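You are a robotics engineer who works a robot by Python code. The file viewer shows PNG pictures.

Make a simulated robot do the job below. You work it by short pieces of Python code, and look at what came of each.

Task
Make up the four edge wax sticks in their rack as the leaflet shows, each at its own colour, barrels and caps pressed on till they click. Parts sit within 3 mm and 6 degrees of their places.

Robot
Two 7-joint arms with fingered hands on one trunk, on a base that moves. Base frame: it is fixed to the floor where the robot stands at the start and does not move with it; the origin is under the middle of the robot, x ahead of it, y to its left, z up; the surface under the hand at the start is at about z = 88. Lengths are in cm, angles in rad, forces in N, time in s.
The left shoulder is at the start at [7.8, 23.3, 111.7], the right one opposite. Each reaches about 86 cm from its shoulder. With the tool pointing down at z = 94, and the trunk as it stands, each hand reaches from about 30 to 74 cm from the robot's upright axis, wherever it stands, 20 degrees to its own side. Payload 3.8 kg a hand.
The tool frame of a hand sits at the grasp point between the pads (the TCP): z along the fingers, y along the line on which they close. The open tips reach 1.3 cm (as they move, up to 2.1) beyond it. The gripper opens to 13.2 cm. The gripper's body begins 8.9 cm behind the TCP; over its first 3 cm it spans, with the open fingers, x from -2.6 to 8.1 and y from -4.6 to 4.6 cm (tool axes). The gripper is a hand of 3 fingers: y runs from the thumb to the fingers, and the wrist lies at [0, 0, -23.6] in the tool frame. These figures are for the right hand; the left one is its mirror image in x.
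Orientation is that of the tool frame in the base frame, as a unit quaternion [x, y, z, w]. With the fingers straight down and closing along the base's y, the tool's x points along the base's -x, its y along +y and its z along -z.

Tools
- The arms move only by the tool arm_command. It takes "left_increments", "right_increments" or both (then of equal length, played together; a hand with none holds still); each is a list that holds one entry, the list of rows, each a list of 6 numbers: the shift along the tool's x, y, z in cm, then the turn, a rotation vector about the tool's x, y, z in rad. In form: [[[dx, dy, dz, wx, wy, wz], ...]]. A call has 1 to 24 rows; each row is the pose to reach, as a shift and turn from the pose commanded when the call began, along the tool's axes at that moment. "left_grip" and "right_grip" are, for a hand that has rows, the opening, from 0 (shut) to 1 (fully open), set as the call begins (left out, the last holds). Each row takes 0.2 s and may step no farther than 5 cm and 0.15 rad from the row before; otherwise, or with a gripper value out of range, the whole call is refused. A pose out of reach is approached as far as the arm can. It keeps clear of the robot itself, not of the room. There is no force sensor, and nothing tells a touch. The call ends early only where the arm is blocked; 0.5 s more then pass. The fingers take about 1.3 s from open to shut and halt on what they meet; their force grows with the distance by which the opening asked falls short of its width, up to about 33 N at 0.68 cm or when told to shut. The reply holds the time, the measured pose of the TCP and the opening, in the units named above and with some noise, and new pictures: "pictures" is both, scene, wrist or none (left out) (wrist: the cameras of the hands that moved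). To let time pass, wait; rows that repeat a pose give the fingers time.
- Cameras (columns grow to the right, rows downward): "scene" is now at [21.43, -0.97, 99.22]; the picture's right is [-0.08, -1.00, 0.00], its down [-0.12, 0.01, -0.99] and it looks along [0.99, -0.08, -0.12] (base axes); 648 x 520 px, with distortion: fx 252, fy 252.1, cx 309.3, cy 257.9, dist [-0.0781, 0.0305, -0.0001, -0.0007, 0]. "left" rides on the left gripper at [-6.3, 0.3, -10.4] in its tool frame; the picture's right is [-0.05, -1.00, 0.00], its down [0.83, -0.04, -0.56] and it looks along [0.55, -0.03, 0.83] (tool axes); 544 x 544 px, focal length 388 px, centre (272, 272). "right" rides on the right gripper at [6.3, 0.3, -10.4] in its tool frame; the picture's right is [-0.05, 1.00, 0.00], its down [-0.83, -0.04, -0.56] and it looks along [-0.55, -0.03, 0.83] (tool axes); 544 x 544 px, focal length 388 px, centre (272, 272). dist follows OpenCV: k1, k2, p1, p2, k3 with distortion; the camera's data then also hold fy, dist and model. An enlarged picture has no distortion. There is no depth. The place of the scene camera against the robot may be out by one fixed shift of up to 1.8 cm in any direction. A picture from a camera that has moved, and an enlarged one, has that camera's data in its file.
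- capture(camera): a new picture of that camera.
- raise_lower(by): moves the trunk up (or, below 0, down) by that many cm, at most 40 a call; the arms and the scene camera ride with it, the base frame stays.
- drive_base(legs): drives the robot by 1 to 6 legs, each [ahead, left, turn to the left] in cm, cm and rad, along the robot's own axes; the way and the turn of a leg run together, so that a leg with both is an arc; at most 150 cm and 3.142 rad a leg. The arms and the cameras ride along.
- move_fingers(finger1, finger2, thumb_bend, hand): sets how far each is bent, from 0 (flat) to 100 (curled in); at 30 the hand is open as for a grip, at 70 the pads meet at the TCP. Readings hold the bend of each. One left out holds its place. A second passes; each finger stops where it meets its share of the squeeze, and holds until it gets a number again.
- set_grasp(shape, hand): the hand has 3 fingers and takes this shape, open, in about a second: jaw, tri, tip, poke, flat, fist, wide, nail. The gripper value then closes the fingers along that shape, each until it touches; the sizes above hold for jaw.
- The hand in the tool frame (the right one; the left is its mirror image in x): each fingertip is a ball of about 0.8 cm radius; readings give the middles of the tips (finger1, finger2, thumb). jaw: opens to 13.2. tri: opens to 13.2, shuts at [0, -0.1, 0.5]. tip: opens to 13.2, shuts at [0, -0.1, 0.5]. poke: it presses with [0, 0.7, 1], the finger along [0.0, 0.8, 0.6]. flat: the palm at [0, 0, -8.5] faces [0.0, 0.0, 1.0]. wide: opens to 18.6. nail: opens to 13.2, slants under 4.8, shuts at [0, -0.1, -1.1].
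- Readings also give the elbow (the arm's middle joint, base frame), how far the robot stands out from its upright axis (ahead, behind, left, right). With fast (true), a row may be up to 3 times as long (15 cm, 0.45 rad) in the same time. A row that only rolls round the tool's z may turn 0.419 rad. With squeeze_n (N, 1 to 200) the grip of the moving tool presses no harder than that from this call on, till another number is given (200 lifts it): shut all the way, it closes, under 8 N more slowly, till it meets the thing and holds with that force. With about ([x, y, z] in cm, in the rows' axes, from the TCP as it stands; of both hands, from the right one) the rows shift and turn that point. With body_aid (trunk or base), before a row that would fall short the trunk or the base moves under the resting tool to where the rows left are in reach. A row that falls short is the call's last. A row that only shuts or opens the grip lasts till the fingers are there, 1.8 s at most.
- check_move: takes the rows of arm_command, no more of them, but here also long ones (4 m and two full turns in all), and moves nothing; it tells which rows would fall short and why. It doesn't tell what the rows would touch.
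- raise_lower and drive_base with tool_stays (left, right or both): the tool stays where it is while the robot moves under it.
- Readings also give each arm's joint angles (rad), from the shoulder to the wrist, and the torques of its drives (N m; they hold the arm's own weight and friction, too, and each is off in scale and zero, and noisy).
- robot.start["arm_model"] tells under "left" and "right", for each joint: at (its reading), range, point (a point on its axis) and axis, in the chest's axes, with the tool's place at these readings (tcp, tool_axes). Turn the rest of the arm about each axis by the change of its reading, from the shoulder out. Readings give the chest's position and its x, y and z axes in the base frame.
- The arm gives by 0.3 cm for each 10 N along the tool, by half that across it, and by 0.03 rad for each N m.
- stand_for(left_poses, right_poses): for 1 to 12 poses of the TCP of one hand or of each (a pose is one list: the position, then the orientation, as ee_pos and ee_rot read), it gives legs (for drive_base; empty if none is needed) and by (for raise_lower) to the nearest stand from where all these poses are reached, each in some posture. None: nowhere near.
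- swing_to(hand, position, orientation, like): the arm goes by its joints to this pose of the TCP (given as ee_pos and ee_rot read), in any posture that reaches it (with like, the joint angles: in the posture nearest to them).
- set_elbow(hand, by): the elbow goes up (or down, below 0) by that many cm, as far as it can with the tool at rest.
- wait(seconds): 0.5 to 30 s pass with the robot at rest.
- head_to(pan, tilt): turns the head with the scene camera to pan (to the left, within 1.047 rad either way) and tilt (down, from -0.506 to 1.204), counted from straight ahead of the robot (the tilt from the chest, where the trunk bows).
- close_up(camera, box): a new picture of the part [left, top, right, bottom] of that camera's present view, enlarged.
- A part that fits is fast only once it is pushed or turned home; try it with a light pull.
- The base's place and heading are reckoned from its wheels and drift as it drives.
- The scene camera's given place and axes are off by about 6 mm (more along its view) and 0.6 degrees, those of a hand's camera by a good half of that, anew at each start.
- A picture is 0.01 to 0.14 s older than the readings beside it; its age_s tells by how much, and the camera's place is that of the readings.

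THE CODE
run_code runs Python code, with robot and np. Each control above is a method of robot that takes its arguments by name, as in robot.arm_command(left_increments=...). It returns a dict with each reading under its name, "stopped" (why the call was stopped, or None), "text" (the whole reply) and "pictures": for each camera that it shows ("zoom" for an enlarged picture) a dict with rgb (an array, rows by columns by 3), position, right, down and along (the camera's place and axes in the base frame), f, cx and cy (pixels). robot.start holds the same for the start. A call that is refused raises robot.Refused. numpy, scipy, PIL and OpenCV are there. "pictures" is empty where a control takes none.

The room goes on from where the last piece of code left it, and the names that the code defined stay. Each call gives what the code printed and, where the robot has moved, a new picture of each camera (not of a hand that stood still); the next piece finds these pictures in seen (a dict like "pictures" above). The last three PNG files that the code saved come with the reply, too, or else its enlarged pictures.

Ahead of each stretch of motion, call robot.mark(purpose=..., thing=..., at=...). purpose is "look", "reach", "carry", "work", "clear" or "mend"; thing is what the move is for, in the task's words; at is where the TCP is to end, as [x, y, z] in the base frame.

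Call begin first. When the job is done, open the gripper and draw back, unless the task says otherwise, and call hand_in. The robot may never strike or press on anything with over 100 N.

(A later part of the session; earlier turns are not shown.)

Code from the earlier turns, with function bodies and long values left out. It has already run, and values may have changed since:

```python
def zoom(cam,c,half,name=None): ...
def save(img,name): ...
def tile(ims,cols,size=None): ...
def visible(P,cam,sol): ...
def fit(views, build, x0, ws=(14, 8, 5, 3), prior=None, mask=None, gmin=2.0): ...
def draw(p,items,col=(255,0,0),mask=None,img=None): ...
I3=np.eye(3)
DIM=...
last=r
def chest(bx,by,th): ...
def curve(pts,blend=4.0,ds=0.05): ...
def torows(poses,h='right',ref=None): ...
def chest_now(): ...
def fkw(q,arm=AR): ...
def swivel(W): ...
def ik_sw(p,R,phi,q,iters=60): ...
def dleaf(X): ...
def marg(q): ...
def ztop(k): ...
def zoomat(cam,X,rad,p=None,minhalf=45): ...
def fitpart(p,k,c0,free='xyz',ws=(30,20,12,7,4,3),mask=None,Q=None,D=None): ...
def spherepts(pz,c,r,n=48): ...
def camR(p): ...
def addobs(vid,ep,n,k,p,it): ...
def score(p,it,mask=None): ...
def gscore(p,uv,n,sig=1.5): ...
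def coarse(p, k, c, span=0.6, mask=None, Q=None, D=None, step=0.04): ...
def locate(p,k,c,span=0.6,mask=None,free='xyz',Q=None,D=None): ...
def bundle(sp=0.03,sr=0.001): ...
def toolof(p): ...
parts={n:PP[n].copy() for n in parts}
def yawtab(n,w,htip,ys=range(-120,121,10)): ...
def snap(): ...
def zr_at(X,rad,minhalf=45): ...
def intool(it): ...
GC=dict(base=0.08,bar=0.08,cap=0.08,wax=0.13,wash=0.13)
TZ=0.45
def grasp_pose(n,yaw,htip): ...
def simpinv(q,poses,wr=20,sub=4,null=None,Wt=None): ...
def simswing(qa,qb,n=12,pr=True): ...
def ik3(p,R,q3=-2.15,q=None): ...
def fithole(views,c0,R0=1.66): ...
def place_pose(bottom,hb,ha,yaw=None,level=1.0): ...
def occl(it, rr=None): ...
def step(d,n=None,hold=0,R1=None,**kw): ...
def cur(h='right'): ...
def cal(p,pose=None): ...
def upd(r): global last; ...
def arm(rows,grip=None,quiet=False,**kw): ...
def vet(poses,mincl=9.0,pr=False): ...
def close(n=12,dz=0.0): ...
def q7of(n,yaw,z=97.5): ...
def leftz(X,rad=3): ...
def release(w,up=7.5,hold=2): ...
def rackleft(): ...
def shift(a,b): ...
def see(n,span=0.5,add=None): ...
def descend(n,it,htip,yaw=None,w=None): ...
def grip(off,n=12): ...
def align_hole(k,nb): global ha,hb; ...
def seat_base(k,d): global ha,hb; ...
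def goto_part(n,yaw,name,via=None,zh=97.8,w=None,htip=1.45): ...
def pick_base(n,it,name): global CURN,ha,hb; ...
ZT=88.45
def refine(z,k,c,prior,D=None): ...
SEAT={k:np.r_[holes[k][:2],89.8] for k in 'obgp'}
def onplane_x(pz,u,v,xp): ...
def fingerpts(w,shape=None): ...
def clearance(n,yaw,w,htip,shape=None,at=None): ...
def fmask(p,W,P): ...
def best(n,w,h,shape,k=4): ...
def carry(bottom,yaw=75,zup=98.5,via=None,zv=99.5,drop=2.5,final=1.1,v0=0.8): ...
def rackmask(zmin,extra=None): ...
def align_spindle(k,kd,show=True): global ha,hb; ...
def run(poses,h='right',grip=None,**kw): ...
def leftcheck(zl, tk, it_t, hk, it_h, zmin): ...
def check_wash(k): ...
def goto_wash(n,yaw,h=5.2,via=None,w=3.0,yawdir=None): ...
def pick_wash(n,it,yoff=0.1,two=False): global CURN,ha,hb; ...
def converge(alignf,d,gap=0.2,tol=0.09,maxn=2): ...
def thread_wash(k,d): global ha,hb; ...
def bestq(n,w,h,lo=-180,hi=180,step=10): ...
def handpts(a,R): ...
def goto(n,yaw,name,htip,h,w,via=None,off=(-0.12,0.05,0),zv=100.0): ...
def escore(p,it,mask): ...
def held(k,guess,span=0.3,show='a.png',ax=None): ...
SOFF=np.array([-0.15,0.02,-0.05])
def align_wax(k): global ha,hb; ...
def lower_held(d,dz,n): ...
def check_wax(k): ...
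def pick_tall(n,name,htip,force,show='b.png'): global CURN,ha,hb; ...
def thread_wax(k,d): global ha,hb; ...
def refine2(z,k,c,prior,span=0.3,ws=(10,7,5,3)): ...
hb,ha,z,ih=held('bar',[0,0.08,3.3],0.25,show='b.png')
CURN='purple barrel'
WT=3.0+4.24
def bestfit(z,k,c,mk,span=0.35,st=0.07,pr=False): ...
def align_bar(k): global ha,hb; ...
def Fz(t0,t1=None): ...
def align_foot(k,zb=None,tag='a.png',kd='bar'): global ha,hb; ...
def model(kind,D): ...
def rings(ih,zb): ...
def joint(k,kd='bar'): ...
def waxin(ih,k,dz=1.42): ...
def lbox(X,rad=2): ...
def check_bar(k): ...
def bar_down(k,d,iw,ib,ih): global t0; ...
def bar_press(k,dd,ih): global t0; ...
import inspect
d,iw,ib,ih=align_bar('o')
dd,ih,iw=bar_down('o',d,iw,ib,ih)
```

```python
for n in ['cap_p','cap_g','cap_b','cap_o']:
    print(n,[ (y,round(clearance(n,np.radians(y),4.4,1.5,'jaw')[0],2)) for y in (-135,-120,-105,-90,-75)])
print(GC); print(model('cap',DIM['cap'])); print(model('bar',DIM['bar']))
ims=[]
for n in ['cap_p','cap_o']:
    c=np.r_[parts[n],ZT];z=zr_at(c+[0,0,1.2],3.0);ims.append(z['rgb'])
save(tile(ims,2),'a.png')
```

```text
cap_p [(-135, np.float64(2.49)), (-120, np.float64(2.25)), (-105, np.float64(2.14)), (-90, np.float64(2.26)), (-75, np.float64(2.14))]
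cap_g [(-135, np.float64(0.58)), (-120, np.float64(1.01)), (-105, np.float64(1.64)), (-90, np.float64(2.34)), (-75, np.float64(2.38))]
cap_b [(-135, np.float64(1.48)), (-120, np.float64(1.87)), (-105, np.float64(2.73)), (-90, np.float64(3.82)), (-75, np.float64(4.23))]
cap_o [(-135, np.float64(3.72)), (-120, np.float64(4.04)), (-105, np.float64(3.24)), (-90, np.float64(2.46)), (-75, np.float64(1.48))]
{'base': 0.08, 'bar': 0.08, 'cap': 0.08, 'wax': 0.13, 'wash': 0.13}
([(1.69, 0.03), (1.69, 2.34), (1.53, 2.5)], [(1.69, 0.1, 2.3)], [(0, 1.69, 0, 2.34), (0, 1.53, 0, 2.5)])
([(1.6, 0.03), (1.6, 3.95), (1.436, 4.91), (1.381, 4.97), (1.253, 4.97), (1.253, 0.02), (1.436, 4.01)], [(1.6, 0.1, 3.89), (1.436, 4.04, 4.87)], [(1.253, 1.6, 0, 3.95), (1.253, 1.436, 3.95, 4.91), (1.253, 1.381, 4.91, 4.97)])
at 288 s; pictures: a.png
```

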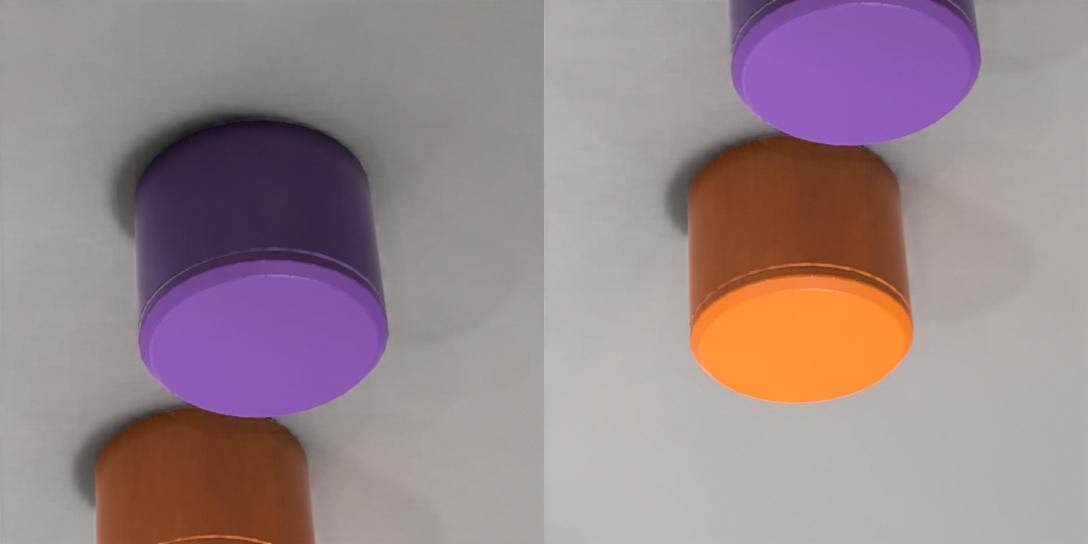

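```python
goto('cap_p',-105,'purple cap',1.3,4.0,4.4,via=[[60.5,4,100.0]],off=(-0.2,0.08,0))
it,im0=see('cap_p');save(im0,'a.png')
```

```text
[8] t 290.3 cmd [57.79 -5.21 94.2 ] read-cmd [ 0.44 -0.06  0.06] [-0.001, -0.003, 0.008] w 4.27 q [ 1.81  1.58 -1.93  1.85  1.8  -1.16  0.87] cl 21.2
cap_p [57.89 -5.23 88.41] d [-0.18  0.09 -0.04] e 0.60 n 205
at 290 s; pictures: scene, right, a.png
```

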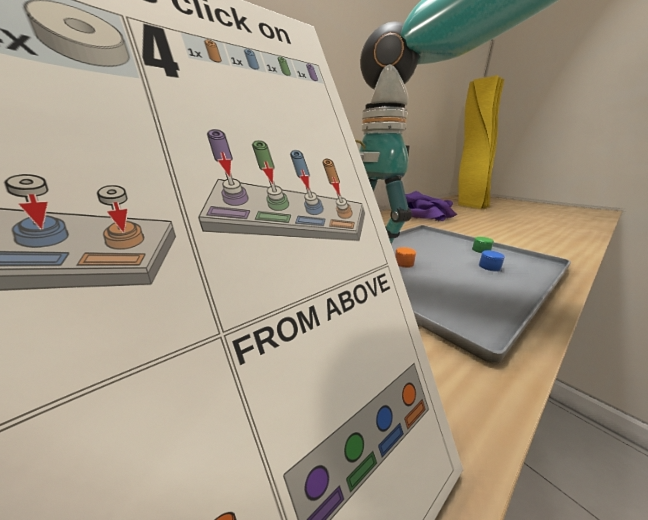

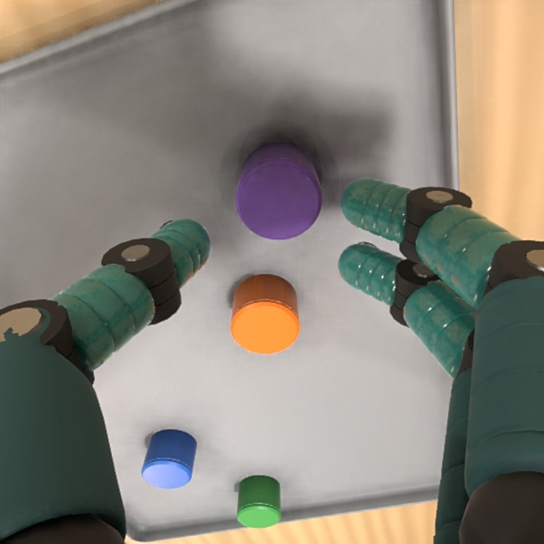

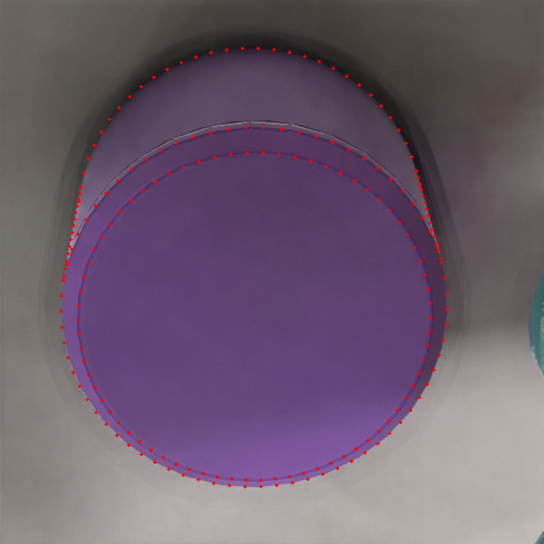

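```python
pick_tall('cap_p','purple cap',1.3,26,show='d.png')
```

```text
cap_p [57.89 -5.23 88.41] d [-0.18  0.09 -0.04] e 0.58 n 205
[4] t 291.4 cmd [57.81 -5.21 90.16] read-cmd [ 0.37 -0.19  0.01] [-0.001, -0.001, 0.005] w 4.27 q [ 1.72  1.54 -1.95  1.83  1.75 -1.06  0.89] cl 21.1
in tool [0.16 0.06 1.72] e 0.56 n 200
trim [0.16 0.   0.  ]
closed t 293.4 w 2.71 [[1.17, 1.99, 0.44], [-1.19, 2.01, 0.44], [0.01, -2.16, 0.34]]
held cap bottom [0.02 0.   1.66] axis [-0.004, 0.013, -1.0] e 0.39 n 171 s 7.7
at 293 s; pictures: scene, right, d.png
```

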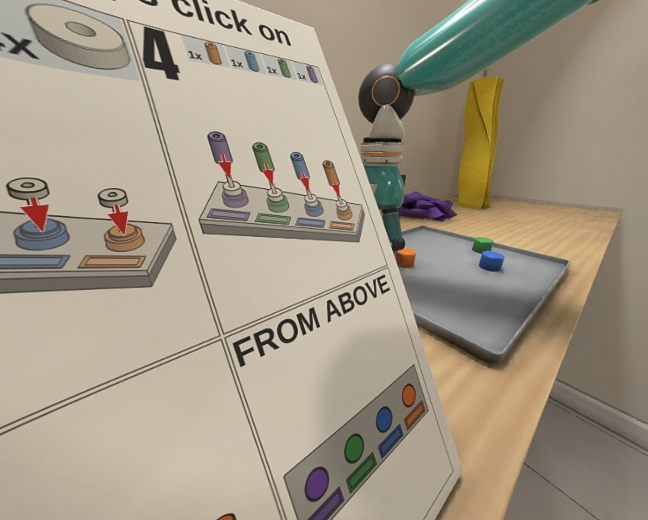

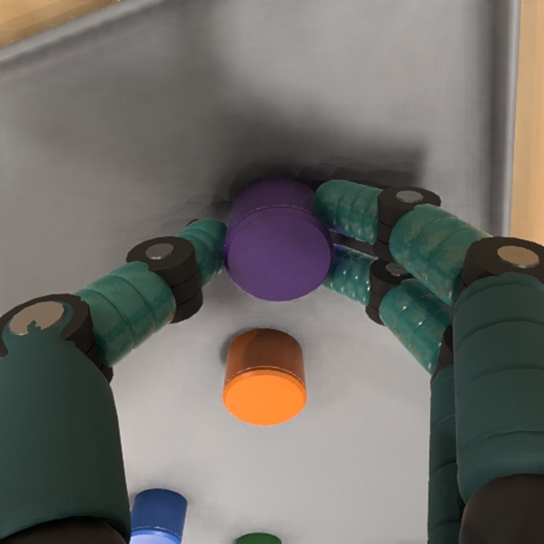

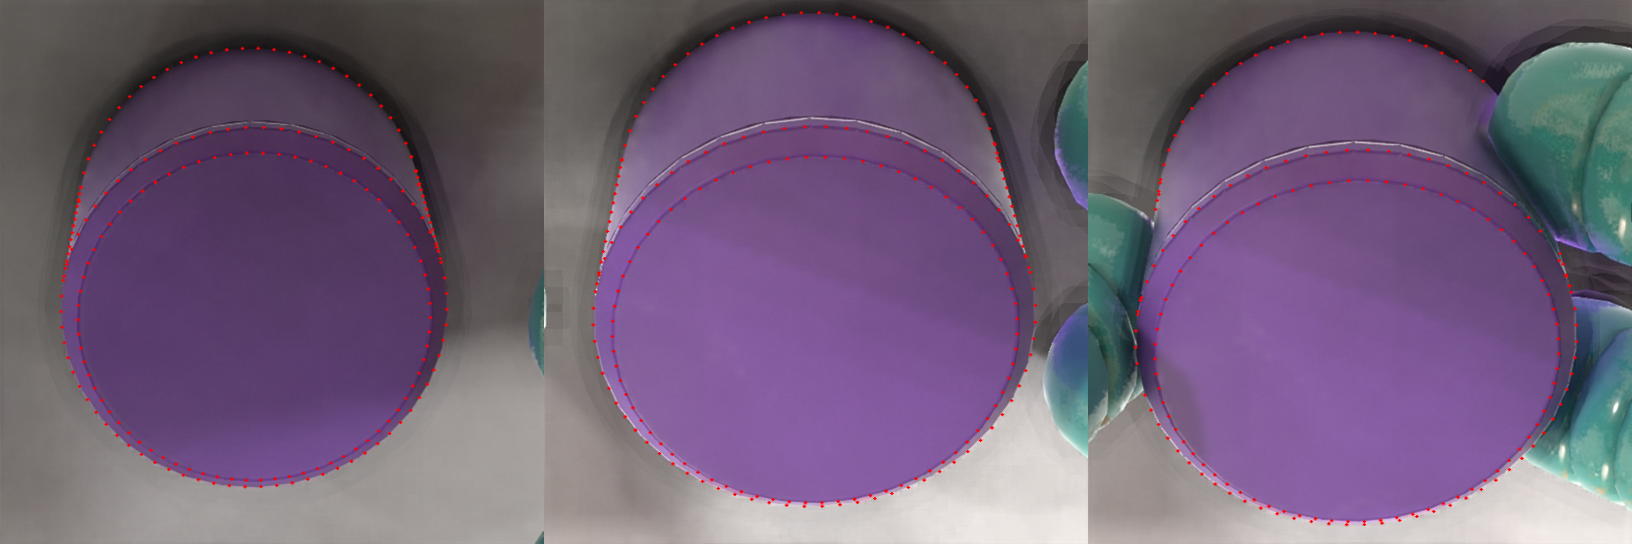

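```python
def align_cap(k,c=None):
    global hb,ha
    hb,ha,z,ih=held('cap',hb,0.2,show=None,ax=ha);c=SEAT[k]+SOFF+[0,0,1.57] if c is None else c
    zs_=zr_at(c+[0,0,3.0],2.4);m0=occl(ih,True)
    mk=lambda p,W,P:m0(p,W,P)&visible(W-c,np.array(p['position'])-c,[(0,1.17,1,5.6)])
    s,it,e,m=bestfit(zs_,'bar',c,mk,pr=True);print('bar xy',it[1],round(e,2),m,round(s,1))
    i3,e3,m3=fitpart(zs_,'bar',it[1],'xyz',ws=(7,5,3),mask=mk);print('bar xyz',i3[1],round(e3,2),m3,round(escore(zs_,i3,mk),1))
    d=i3[1]+[0,0,3.99]-ih[1];print('held',ih[1],np.round(ih[2][:,2],3).tolist(),'delta to shoulder',d,'(xy fit)',it[1]+[0,0,3.99]-ih[1])
    save(tile([draw(z,[ih],mask=fmask),draw(zs_,[i3],mask=mk),leftz(c+[0,0,5.5],2.6)['rgb']],3),'a.png');return d,it,i3,ih
carry(SEAT['p']+SOFF+[0,0.05,WT+0.8],yaw=-105,zup=98.0,via=[[60.5,3,101.9]],drop=2.0,final=2.5)
d,it,i3,ih=align_cap('p')
```

```text
[15] t 296.8 cmd [67.3  34.04 99.45] read-cmd [ 0.17  0.07 -0.01] [-0.001, -0.001, 0.005] w 2.63 q [ 1.96  0.51 -1.75  1.14  2.02 -1.33  1.28] cl 14.4
held cap bottom [0.02 0.05 1.64] axis [-0.005, 0.014, -1.0] e 0.40 n 179 s 8.5
[(1.7, [67.23, 33.7]), (3.2, [67.21, 33.8]), (3.2, [67.21, 33.8]), (3.5, [67.28, 33.92]), (8.5, [67.31, 33.96]), (8.5, [67.31, 33.96]), (3.0, [67.32, 34.09]), (2.2, [67.36, 34.16]), (2.0, [67.36, 34.18]), (2.6, [67.35, 34.27]), (2.4, [67.41, 34.31])]
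bar xy [67.31 33.96 91.32] 0.52 161 8.5
bar xyz [67.32 33.99 91.43] 0.4 159 9.5
held [67.37 34.04 97.81] [0.0, -0.001, 1.0] delta to shoulder [-0.05 -0.05 -2.4 ] (xy fit) [-0.06 -0.08 -2.5 ]
at 297 s; pictures: scene, right, a.png
```

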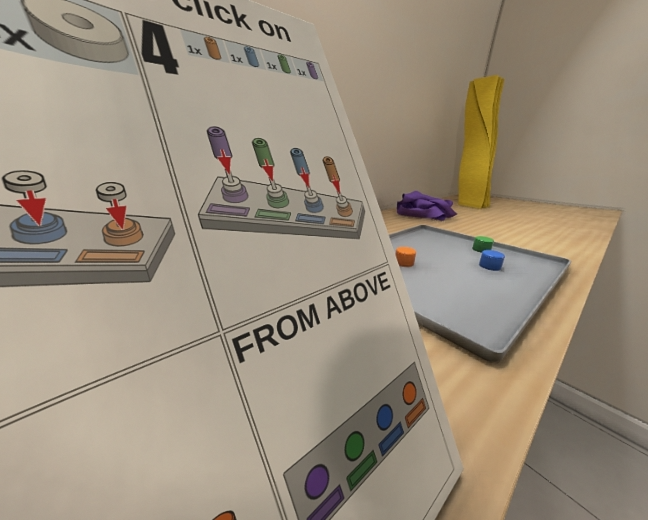

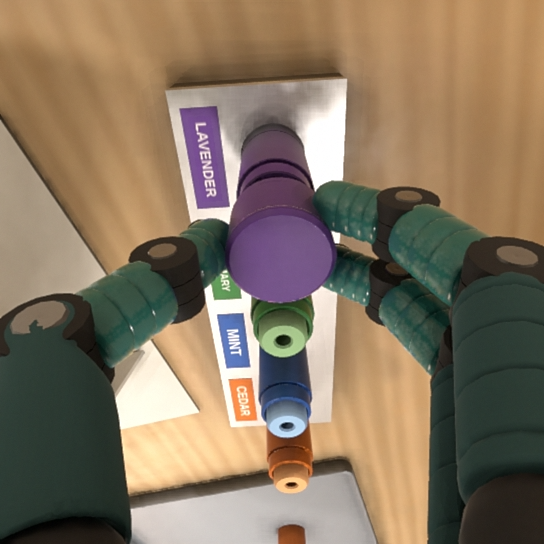

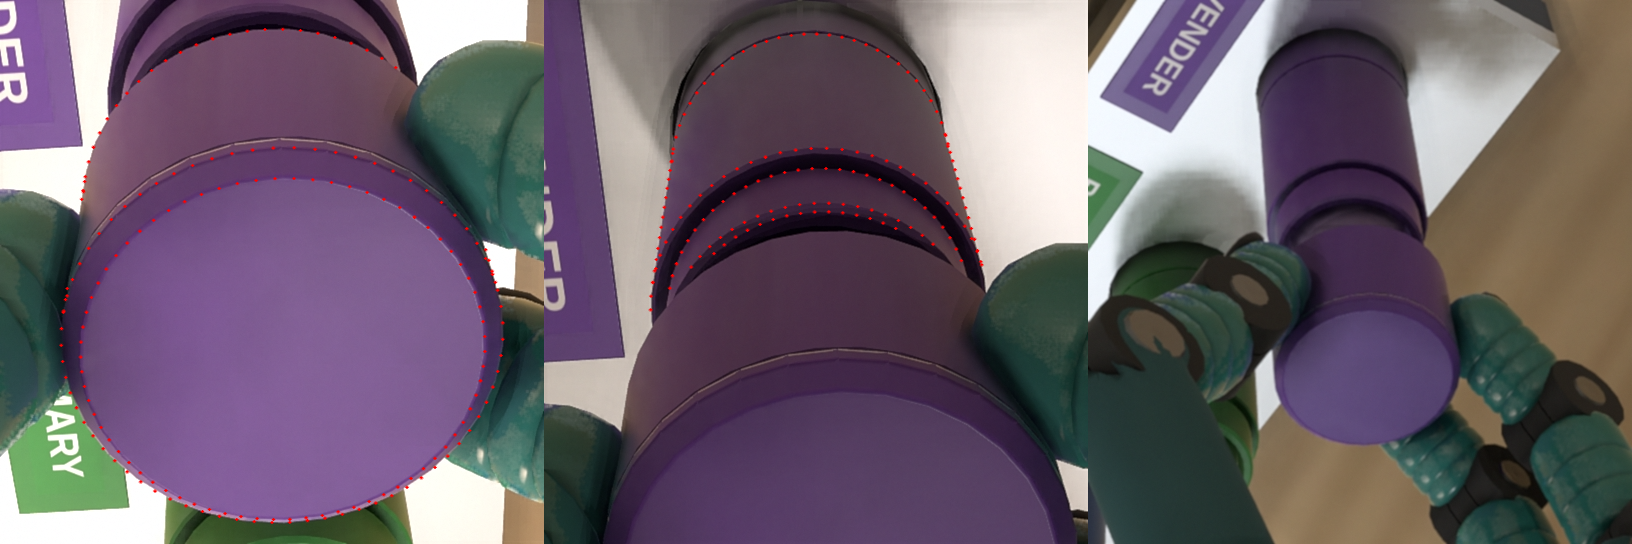

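```python
lower_held(d,d[2]+0.98+0.25,3);t0=last['right_joint torques']
d,it,i3,ih=align_cap('p',i3[1])
```

```text
[3] t 297.7 cmd [67.25 34.   98.28] read-cmd [ 0.13  0.04 -0.14] [0.0, 0.001, 0.005] w 2.63 q [ 1.94  0.51 -1.75  1.15  2.   -1.32  1.28] cl 13.7
held cap bottom [0.02 0.05 1.64] axis [-0.004, 0.014, -1.0] e 0.39 n 175 s 7.8
[(0.9, [67.3, 33.76]), (1.6, [67.31, 33.79]), (2.8, [67.39, 33.78]), (3.5, [67.39, 33.84]), (4.1, [67.38, 33.98]), (10.3, [67.39, 34.03]), (10.3, [67.39, 34.03]), (10.3, [67.39, 34.03]), (3.4, [67.45, 34.16]), (2.9, [67.48, 34.21]), (2.0, [67.46, 34.33])]
bar xy [67.39 34.03 91.43] 0.23 103 10.3
bar xyz [67.39 34.03 91.42] 0.24 103 10.3
held [67.32 33.99 96.64] [0.001, 0.001, 1.0] delta to shoulder [ 0.07  0.04 -1.24] (xy fit) [ 0.07  0.04 -1.23]
at 298 s; pictures: scene, right, a.png
```

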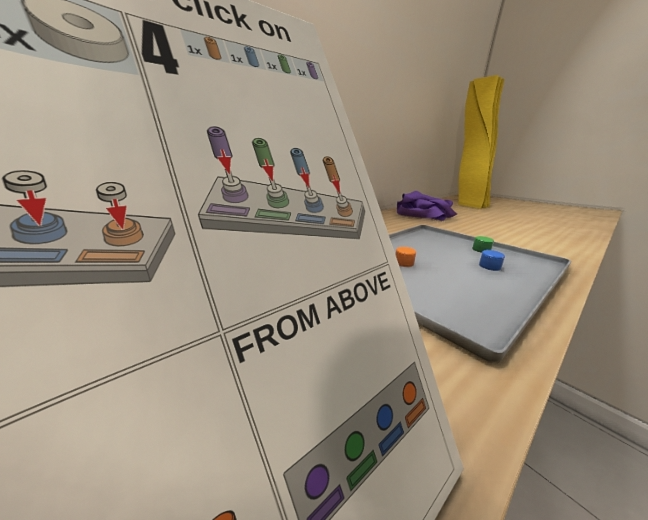

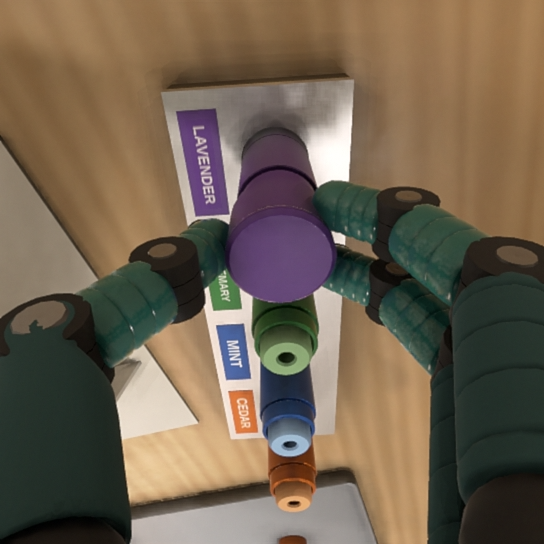

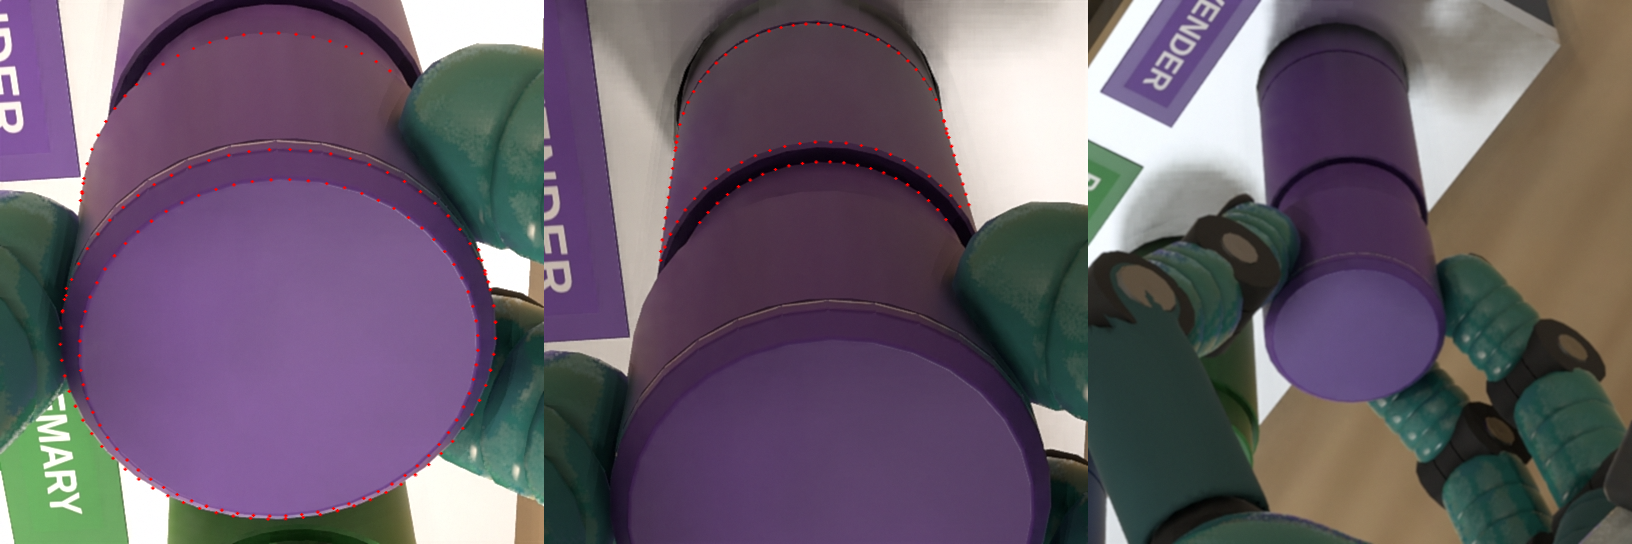

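```python
robot.mark(purpose='work',thing=CURN,at=[float(v) for v in cur()[0]+[0,0,d[2]]])
step([d[0]*0.6,d[1]*0.6,d[2]+0.15],4);print('F',Fz(t0))
def capjoint(k,cb):
    b2,a2,z,ih=held('cap',hb,0.25,show=None,ax=ha)
    zs_=zr_at(cb+[0,0,2.6],2.3);m0=occl(ih,True)
    s,it,e,m=max([(escore(zs_,x[0],m0),)+x for x in [fitpart(zs_,'bar',cb+[0,0,dz],'xyz',ws=(7,5,3),mask=m0) for dz in np.arange(-0.8,0.61,0.2)]],key=lambda x:x[0])
    print('bar',it[1],round(e,2),m,round(s,1),'cap',ih[1],'cap bottom - shoulder',ih[1]-it[1]-[0,0,3.99])
    save(tile([draw(z,[ih],mask=fmask),draw(zs_,[it],mask=m0),leftz(SEAT[k]+[0,0,6],2.6)['rgb']],3),'a.png');return b2,ih,it
b2,ih,ib=capjoint('p',i3[1])
```

```text
[4] t 298.8 cmd [67.29 34.02 97.2 ] read-cmd [ 0.14  0.01 -0.04] [-0.0, -0.001, 0.004] w 2.63 q [ 1.93  0.51 -1.75  1.15  1.99 -1.3   1.29] cl 13.1
F 1.5
held cap bottom [0.02 0.04 1.63] axis [-0.005, 0.015, -1.0] e 0.39 n 170 s 7.6
bar [67.37 34.02 91.34] 0.21 48 10.1 cap [67.36 34.01 95.57] cap bottom - shoulder [-0.01 -0.01  0.24]
at 299 s; pictures: scene, right, a.png
```

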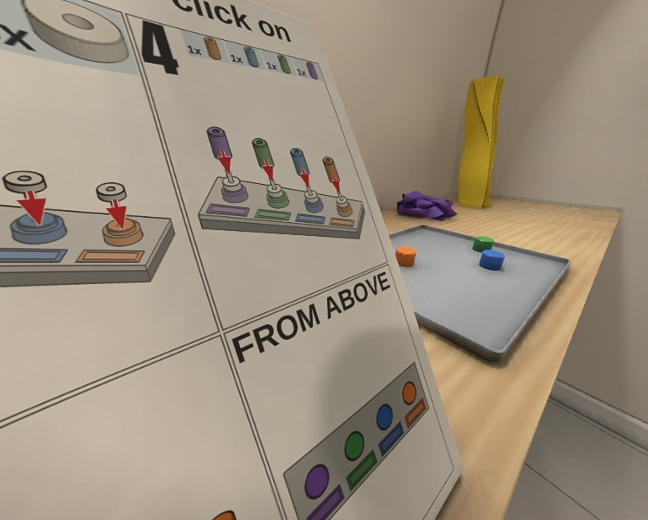

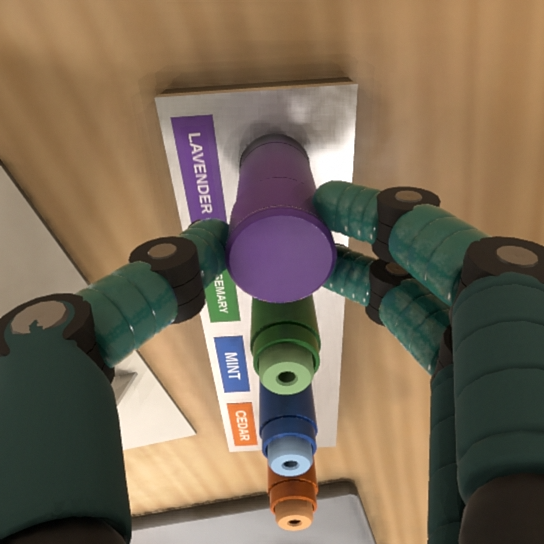

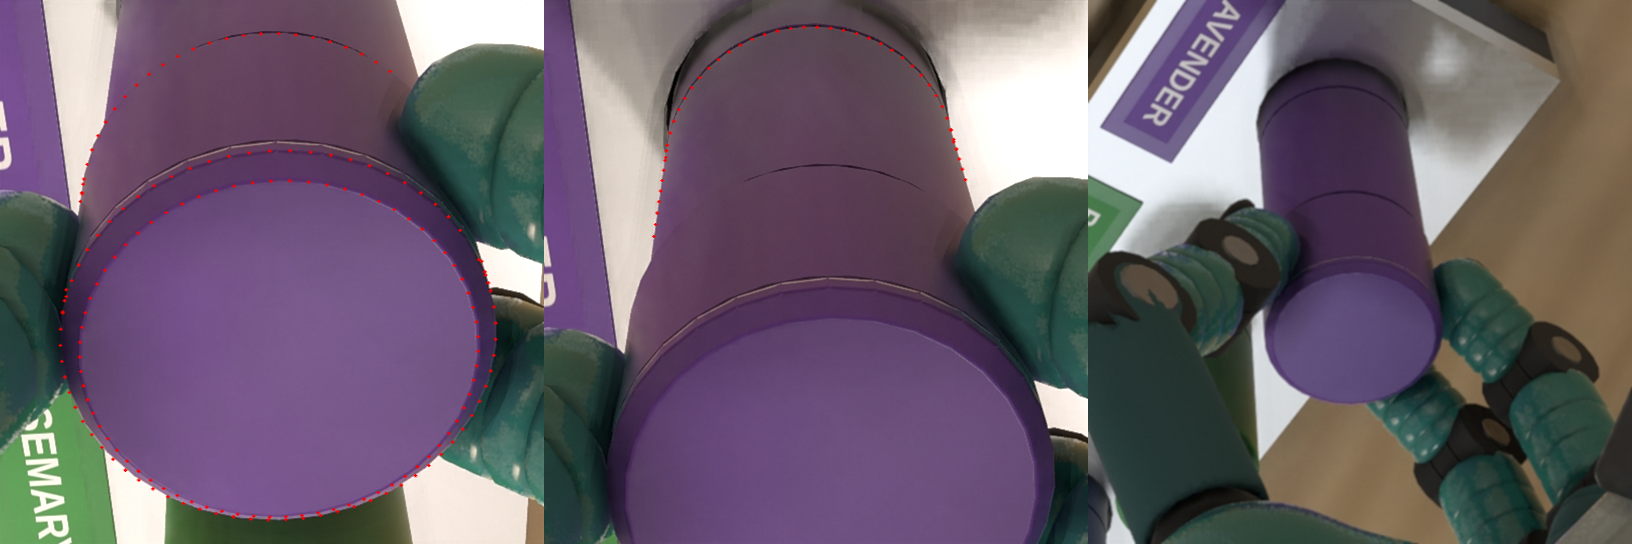

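```python
t0=last['right_joint torques']
step([0,0,-0.24-0.7],5,hold=1);print('F',Fz(t0))
b2,ih,ib2=capjoint('p',ib[1]-[0,0,0.5])
```

```text
[6] t 300.1 cmd [67.29 34.02 96.26] read-cmd [0.13 0.05 0.63] [0.002, -0.006, 0.003] w 2.74 q [ 1.92  0.5  -1.75  1.15  1.98 -1.29  1.29] cl 12.9
F 11.6
held cap bottom [0.01 0.06 1.51] axis [0.002, 0.023, -1.0] e 0.44 n 153 s 7.1
bar [67.32 33.96 90.66] 0.38 47 9.5 cap [67.37 34.   94.75] cap bottom - shoulder [0.05 0.05 0.1 ]
at 300 s; pictures: scene, a.png
```

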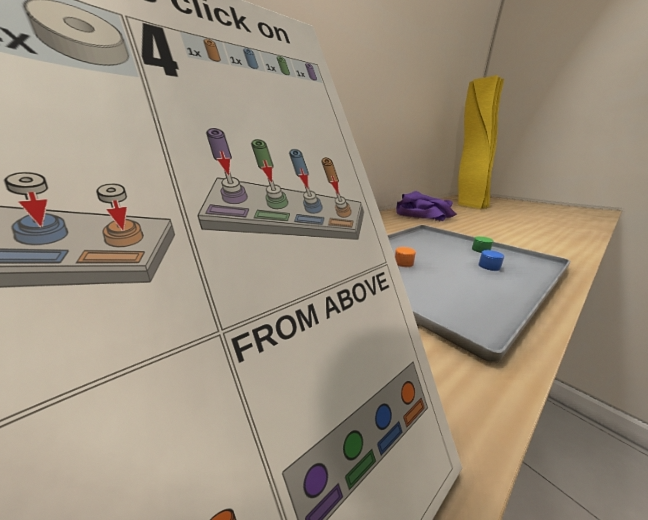

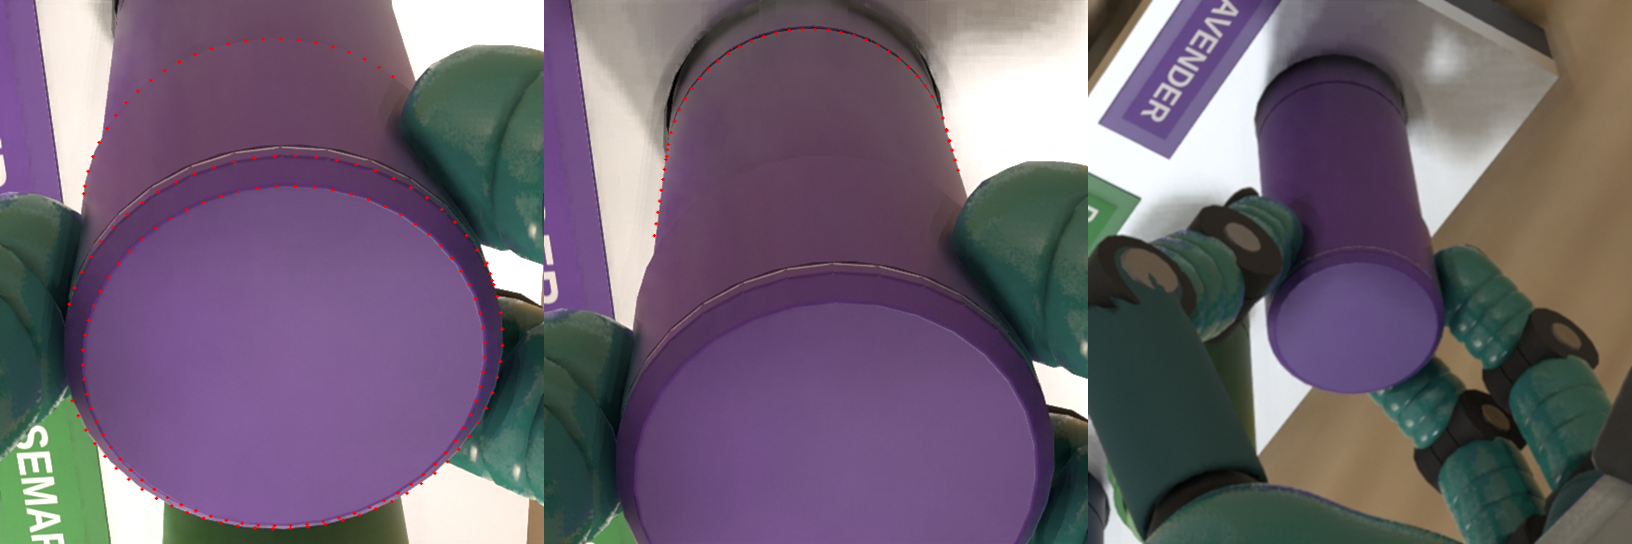

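```python
uvL=lbox(SEAT['p']+[0,0,3.5]);A0=zoom('left',uvL,60)['rgb'];B0=zr_at(ib2[1]+[0,0,1.5],2.2)['rgb']
step([0,0,1.0],3);print('F',Fz(t0))
b2,ih,ib3=capjoint('p',ib2[1]+[0,0,0.7]);A1=zoom('left',uvL,60)['rgb'];B1=zr_at(ib3[1]+[0,0,1.5],2.2)['rgb'];save(tile([B0,B1,A0,A1],4,450),'c.png')
```

```text
[3] t 301.2 cmd [67.29 34.02 97.26] read-cmd [ 0.17 -0.02  0.08] [0.0, -0.002, 0.004] w 2.74 q [ 1.93  0.51 -1.75  1.15  1.98 -1.31  1.29] cl 12.9
F -1.8
held cap bottom [0.03 0.04 1.63] axis [-0.013, 0.019, -1.0] e 0.38 n 159 s 7.1
bar [67.33 34.04 91.43] 0.29 50 9.5 cap [67.35 34.03 95.63] cap bottom - shoulder [ 0.02 -0.02  0.21]
at 301 s; pictures: scene, right, a.png, c.png
```

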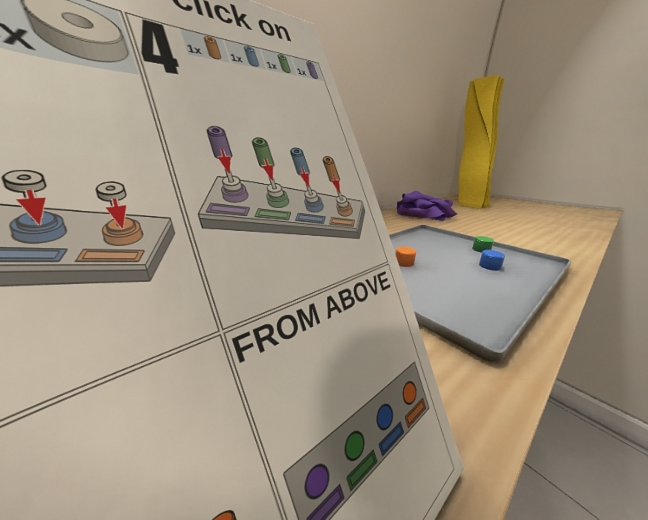

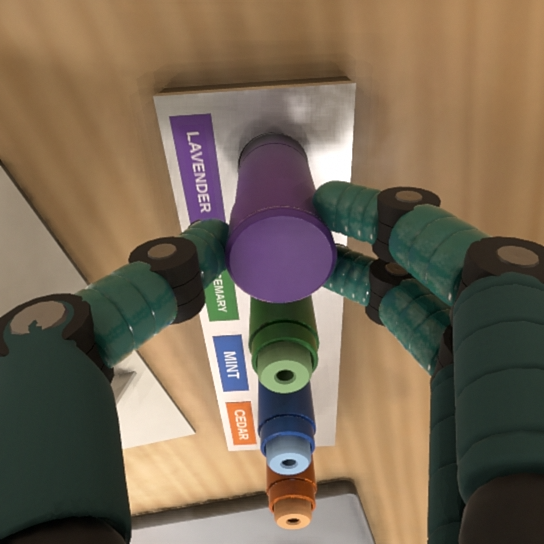

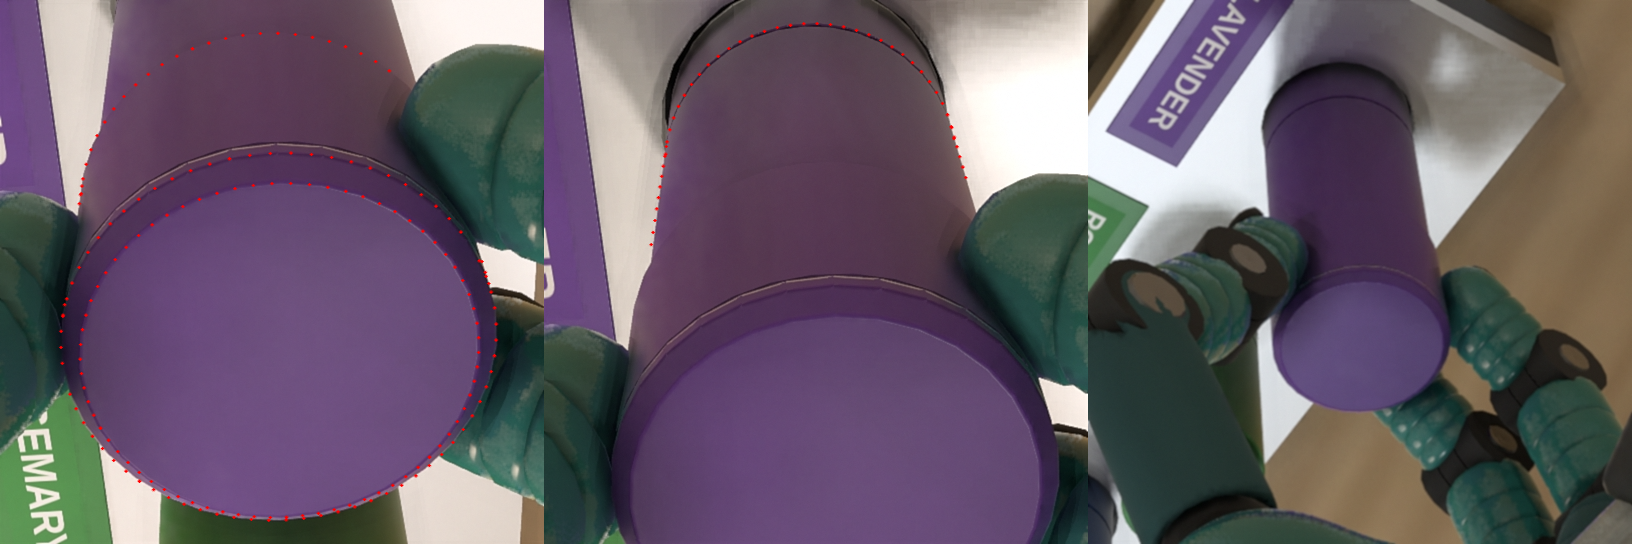

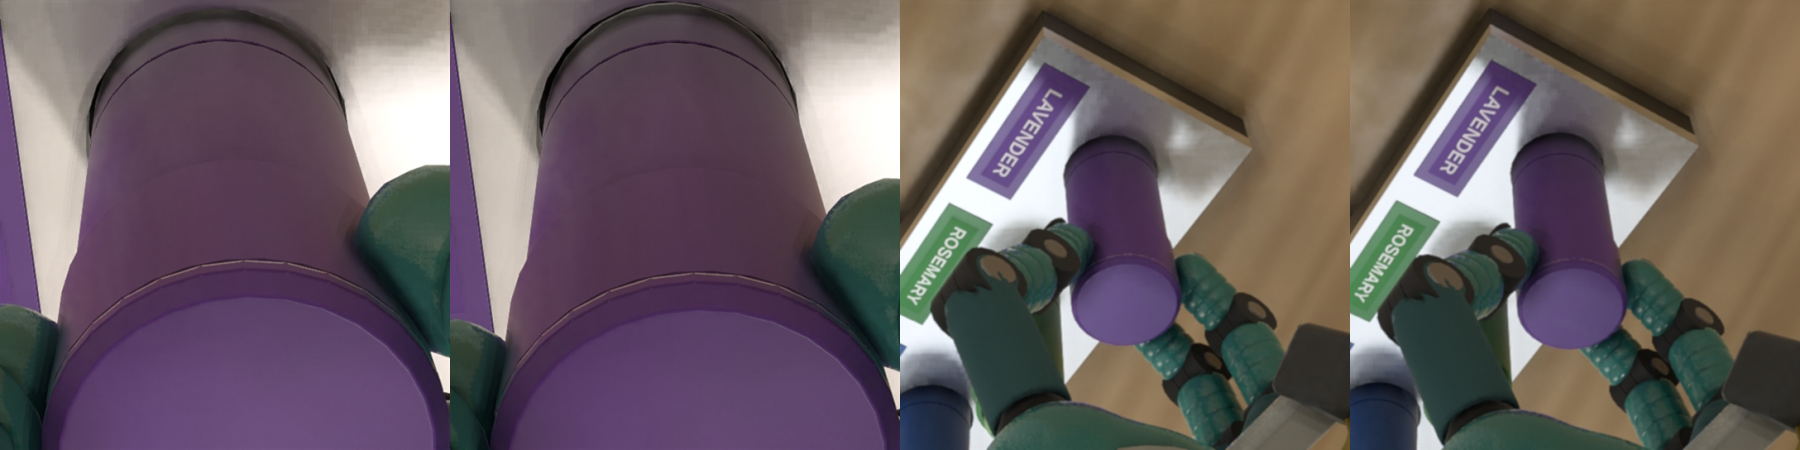

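```python
a=leftz(SEAT['p']+[0,0,1.5],1.9)['rgb'];b=leftz(SEAT['p']+[0,0,5.8],1.9)['rgb'];g=leftz(SEAT['b']+[0,0,1.5],1.9)['rgb']
save(tile([a,g,b],3),'a.png')
L=robot.capture(camera='left')['pictures']['left'];v=SEAT['p']+[0,0,5.6]-np.array(L['position']);print(v,np.degrees(np.arctan2(np.hypot(*v[:2])-1.6,-v[2])))
# seam height over the rack's hole edge, from the right camera
c=SEAT['p']+SOFF;z=zr_at(c+[0,0.8,1.2],1.6);o=np.array(z['position'])
m0=occl(ih,True)
def rb(x): return ([(1.638,0.63),(1.6,1.59+x[2])],[],[(0,1.6,0,7)]),np.r_[x[:2],c[2]],I3
for z0 in (0,0.15,0.3):
    x,e,m=fit([z],rb,np.r_[67.35,34.03,z0],ws=(10,6,4,3),mask=m0);print(x,round(e,2),m,round(escore(z,rb(x),m0),1))
save(draw(z,[rb(x)],mask=m0),'b.png')
```

```text
[ 11.25 -24.35 -38.58] 33.17212592145615
[67.33 34.03  0.19] 0.71 66 6.3
[67.33 34.02  0.16] 0.67 66 6.5
[67.34 34.12  0.51] 0.83 66 6.7
at 301 s; pictures: a.png, b.png
```

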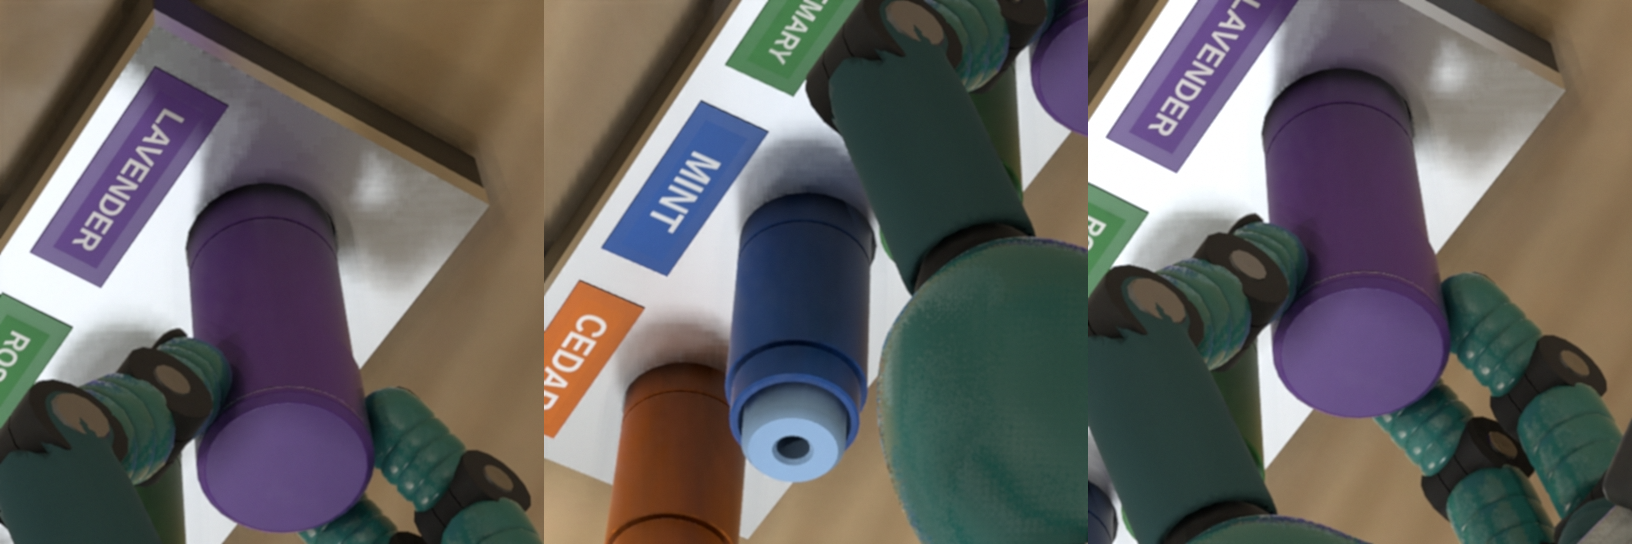

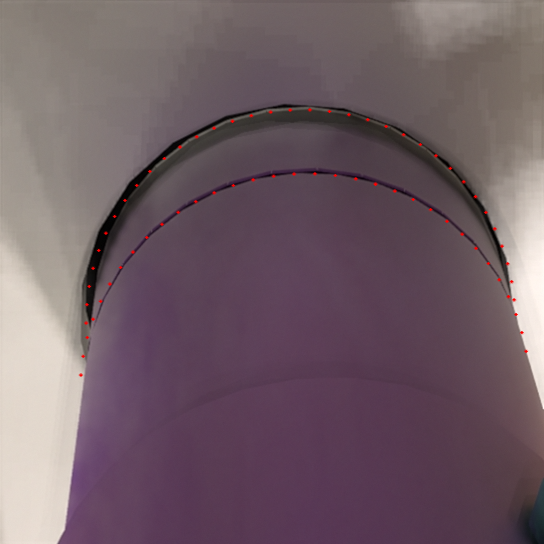

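```python
step([0,0,-0.36],2);print('F',Fz(t0))
release(4.4,4.5)
def check_cap(k):
    c=SEAT[k]+SOFF+[0,0,5.6];z=zr_at(c+[0,0,-0.3],3.0)
    it,e,m=locate(z,'cap',c,0.35,fmask);print('cap on',k,it[1],round(e,2),m)
    m0=occl(it,True);i2,e2,m2=fitpart(z,'bar',it[1]-[0,0,4.05],'xyz',ws=(7,5,3),mask=m0);print('bar',i2[1],round(e2,2),m2,'rel',it[1]-i2[1]-[0,0,3.99])
    save(tile([draw(z,[it],mask=fmask),leftz(c+[0,0,-1],2)['rgb']],2),'b.png');return it
it=check_cap('p')
```

```text
[2] t 302.0 cmd [67.29 34.02 96.9 ] read-cmd [ 0.14 -0.01  0.05] [0.0, -0.002, 0.004] w 2.7 q [ 1.92  0.49 -1.77  1.13  2.   -1.29  1.28] cl 13.0
F 2.2
[5] t 304.3 cmd [ 67.29  34.02 101.4 ] read-cmd [ 0.02  0.09 -0.18] [0.0, -0.0, 0.004] w 4.42 q [ 1.97  0.52 -1.72  1.13  2.02 -1.37  1.27] cl 15.1
cap on p [67.49 33.99 95.46] 0.4 185
bar [67.48 33.97 91.44] 0.18 44 rel [0.01 0.03 0.03]
at 304 s; pictures: scene, right, b.png
```

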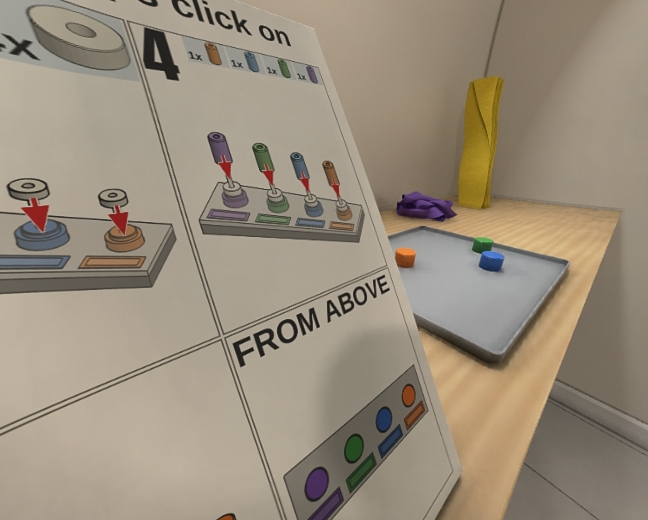

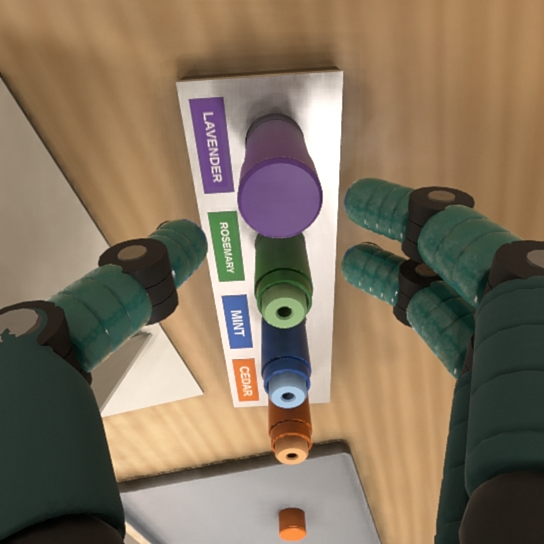

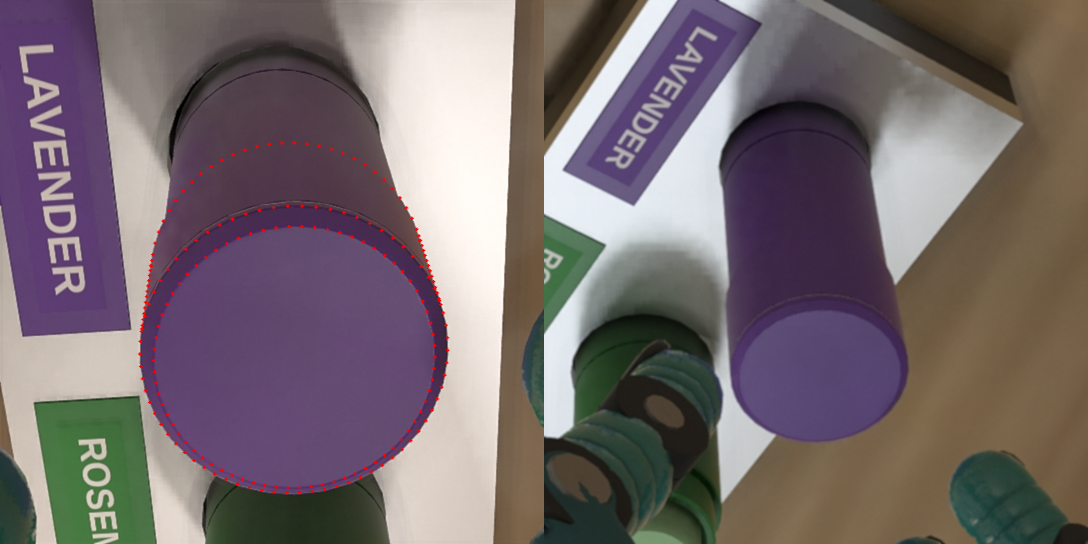

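```python
goto('cap_g',-105,'green cap',1.3,4.0,4.4,via=[[62.0,7,101.4]],off=(-0.15,0.08,0))
pick_tall('cap_g','green cap',1.3,26,show='d.png')
```

```text
[19] t 308.4 cmd [ 48.81 -29.47  94.2 ] read-cmd [ 0.4  -0.08 -0.05] [0.002, 0.002, 0.006] w 4.42 q [ 1.62  1.96 -1.95  1.53  1.92 -1.18  0.12] cl 30.8
cap_g [ 48.88 -29.53  88.5 ] d [-0.16  0.04  0.05] e 0.37 n 205
[4] t 309.6 cmd [ 48.8  -29.51  90.25] read-cmd [ 0.39 -0.13  0.01] [0.002, 0.003, 0.003] w 4.42 q [ 1.55  1.91 -2.    1.52  1.96 -1.05  0.1 ] cl 30.7
in tool [0.04 0.08 1.81] e 0.42 n 205
closed t 311.3 w 2.75 [[1.27, 1.87, 0.44], [-1.18, 1.97, 0.45], [0.05, -2.25, 0.35]]
held cap bottom [ 0.05 -0.01  1.72] axis [0.002, 0.011, -1.0] e 0.41 n 176 s 7.2
at 311 s; pictures: scene, right, d.png
```

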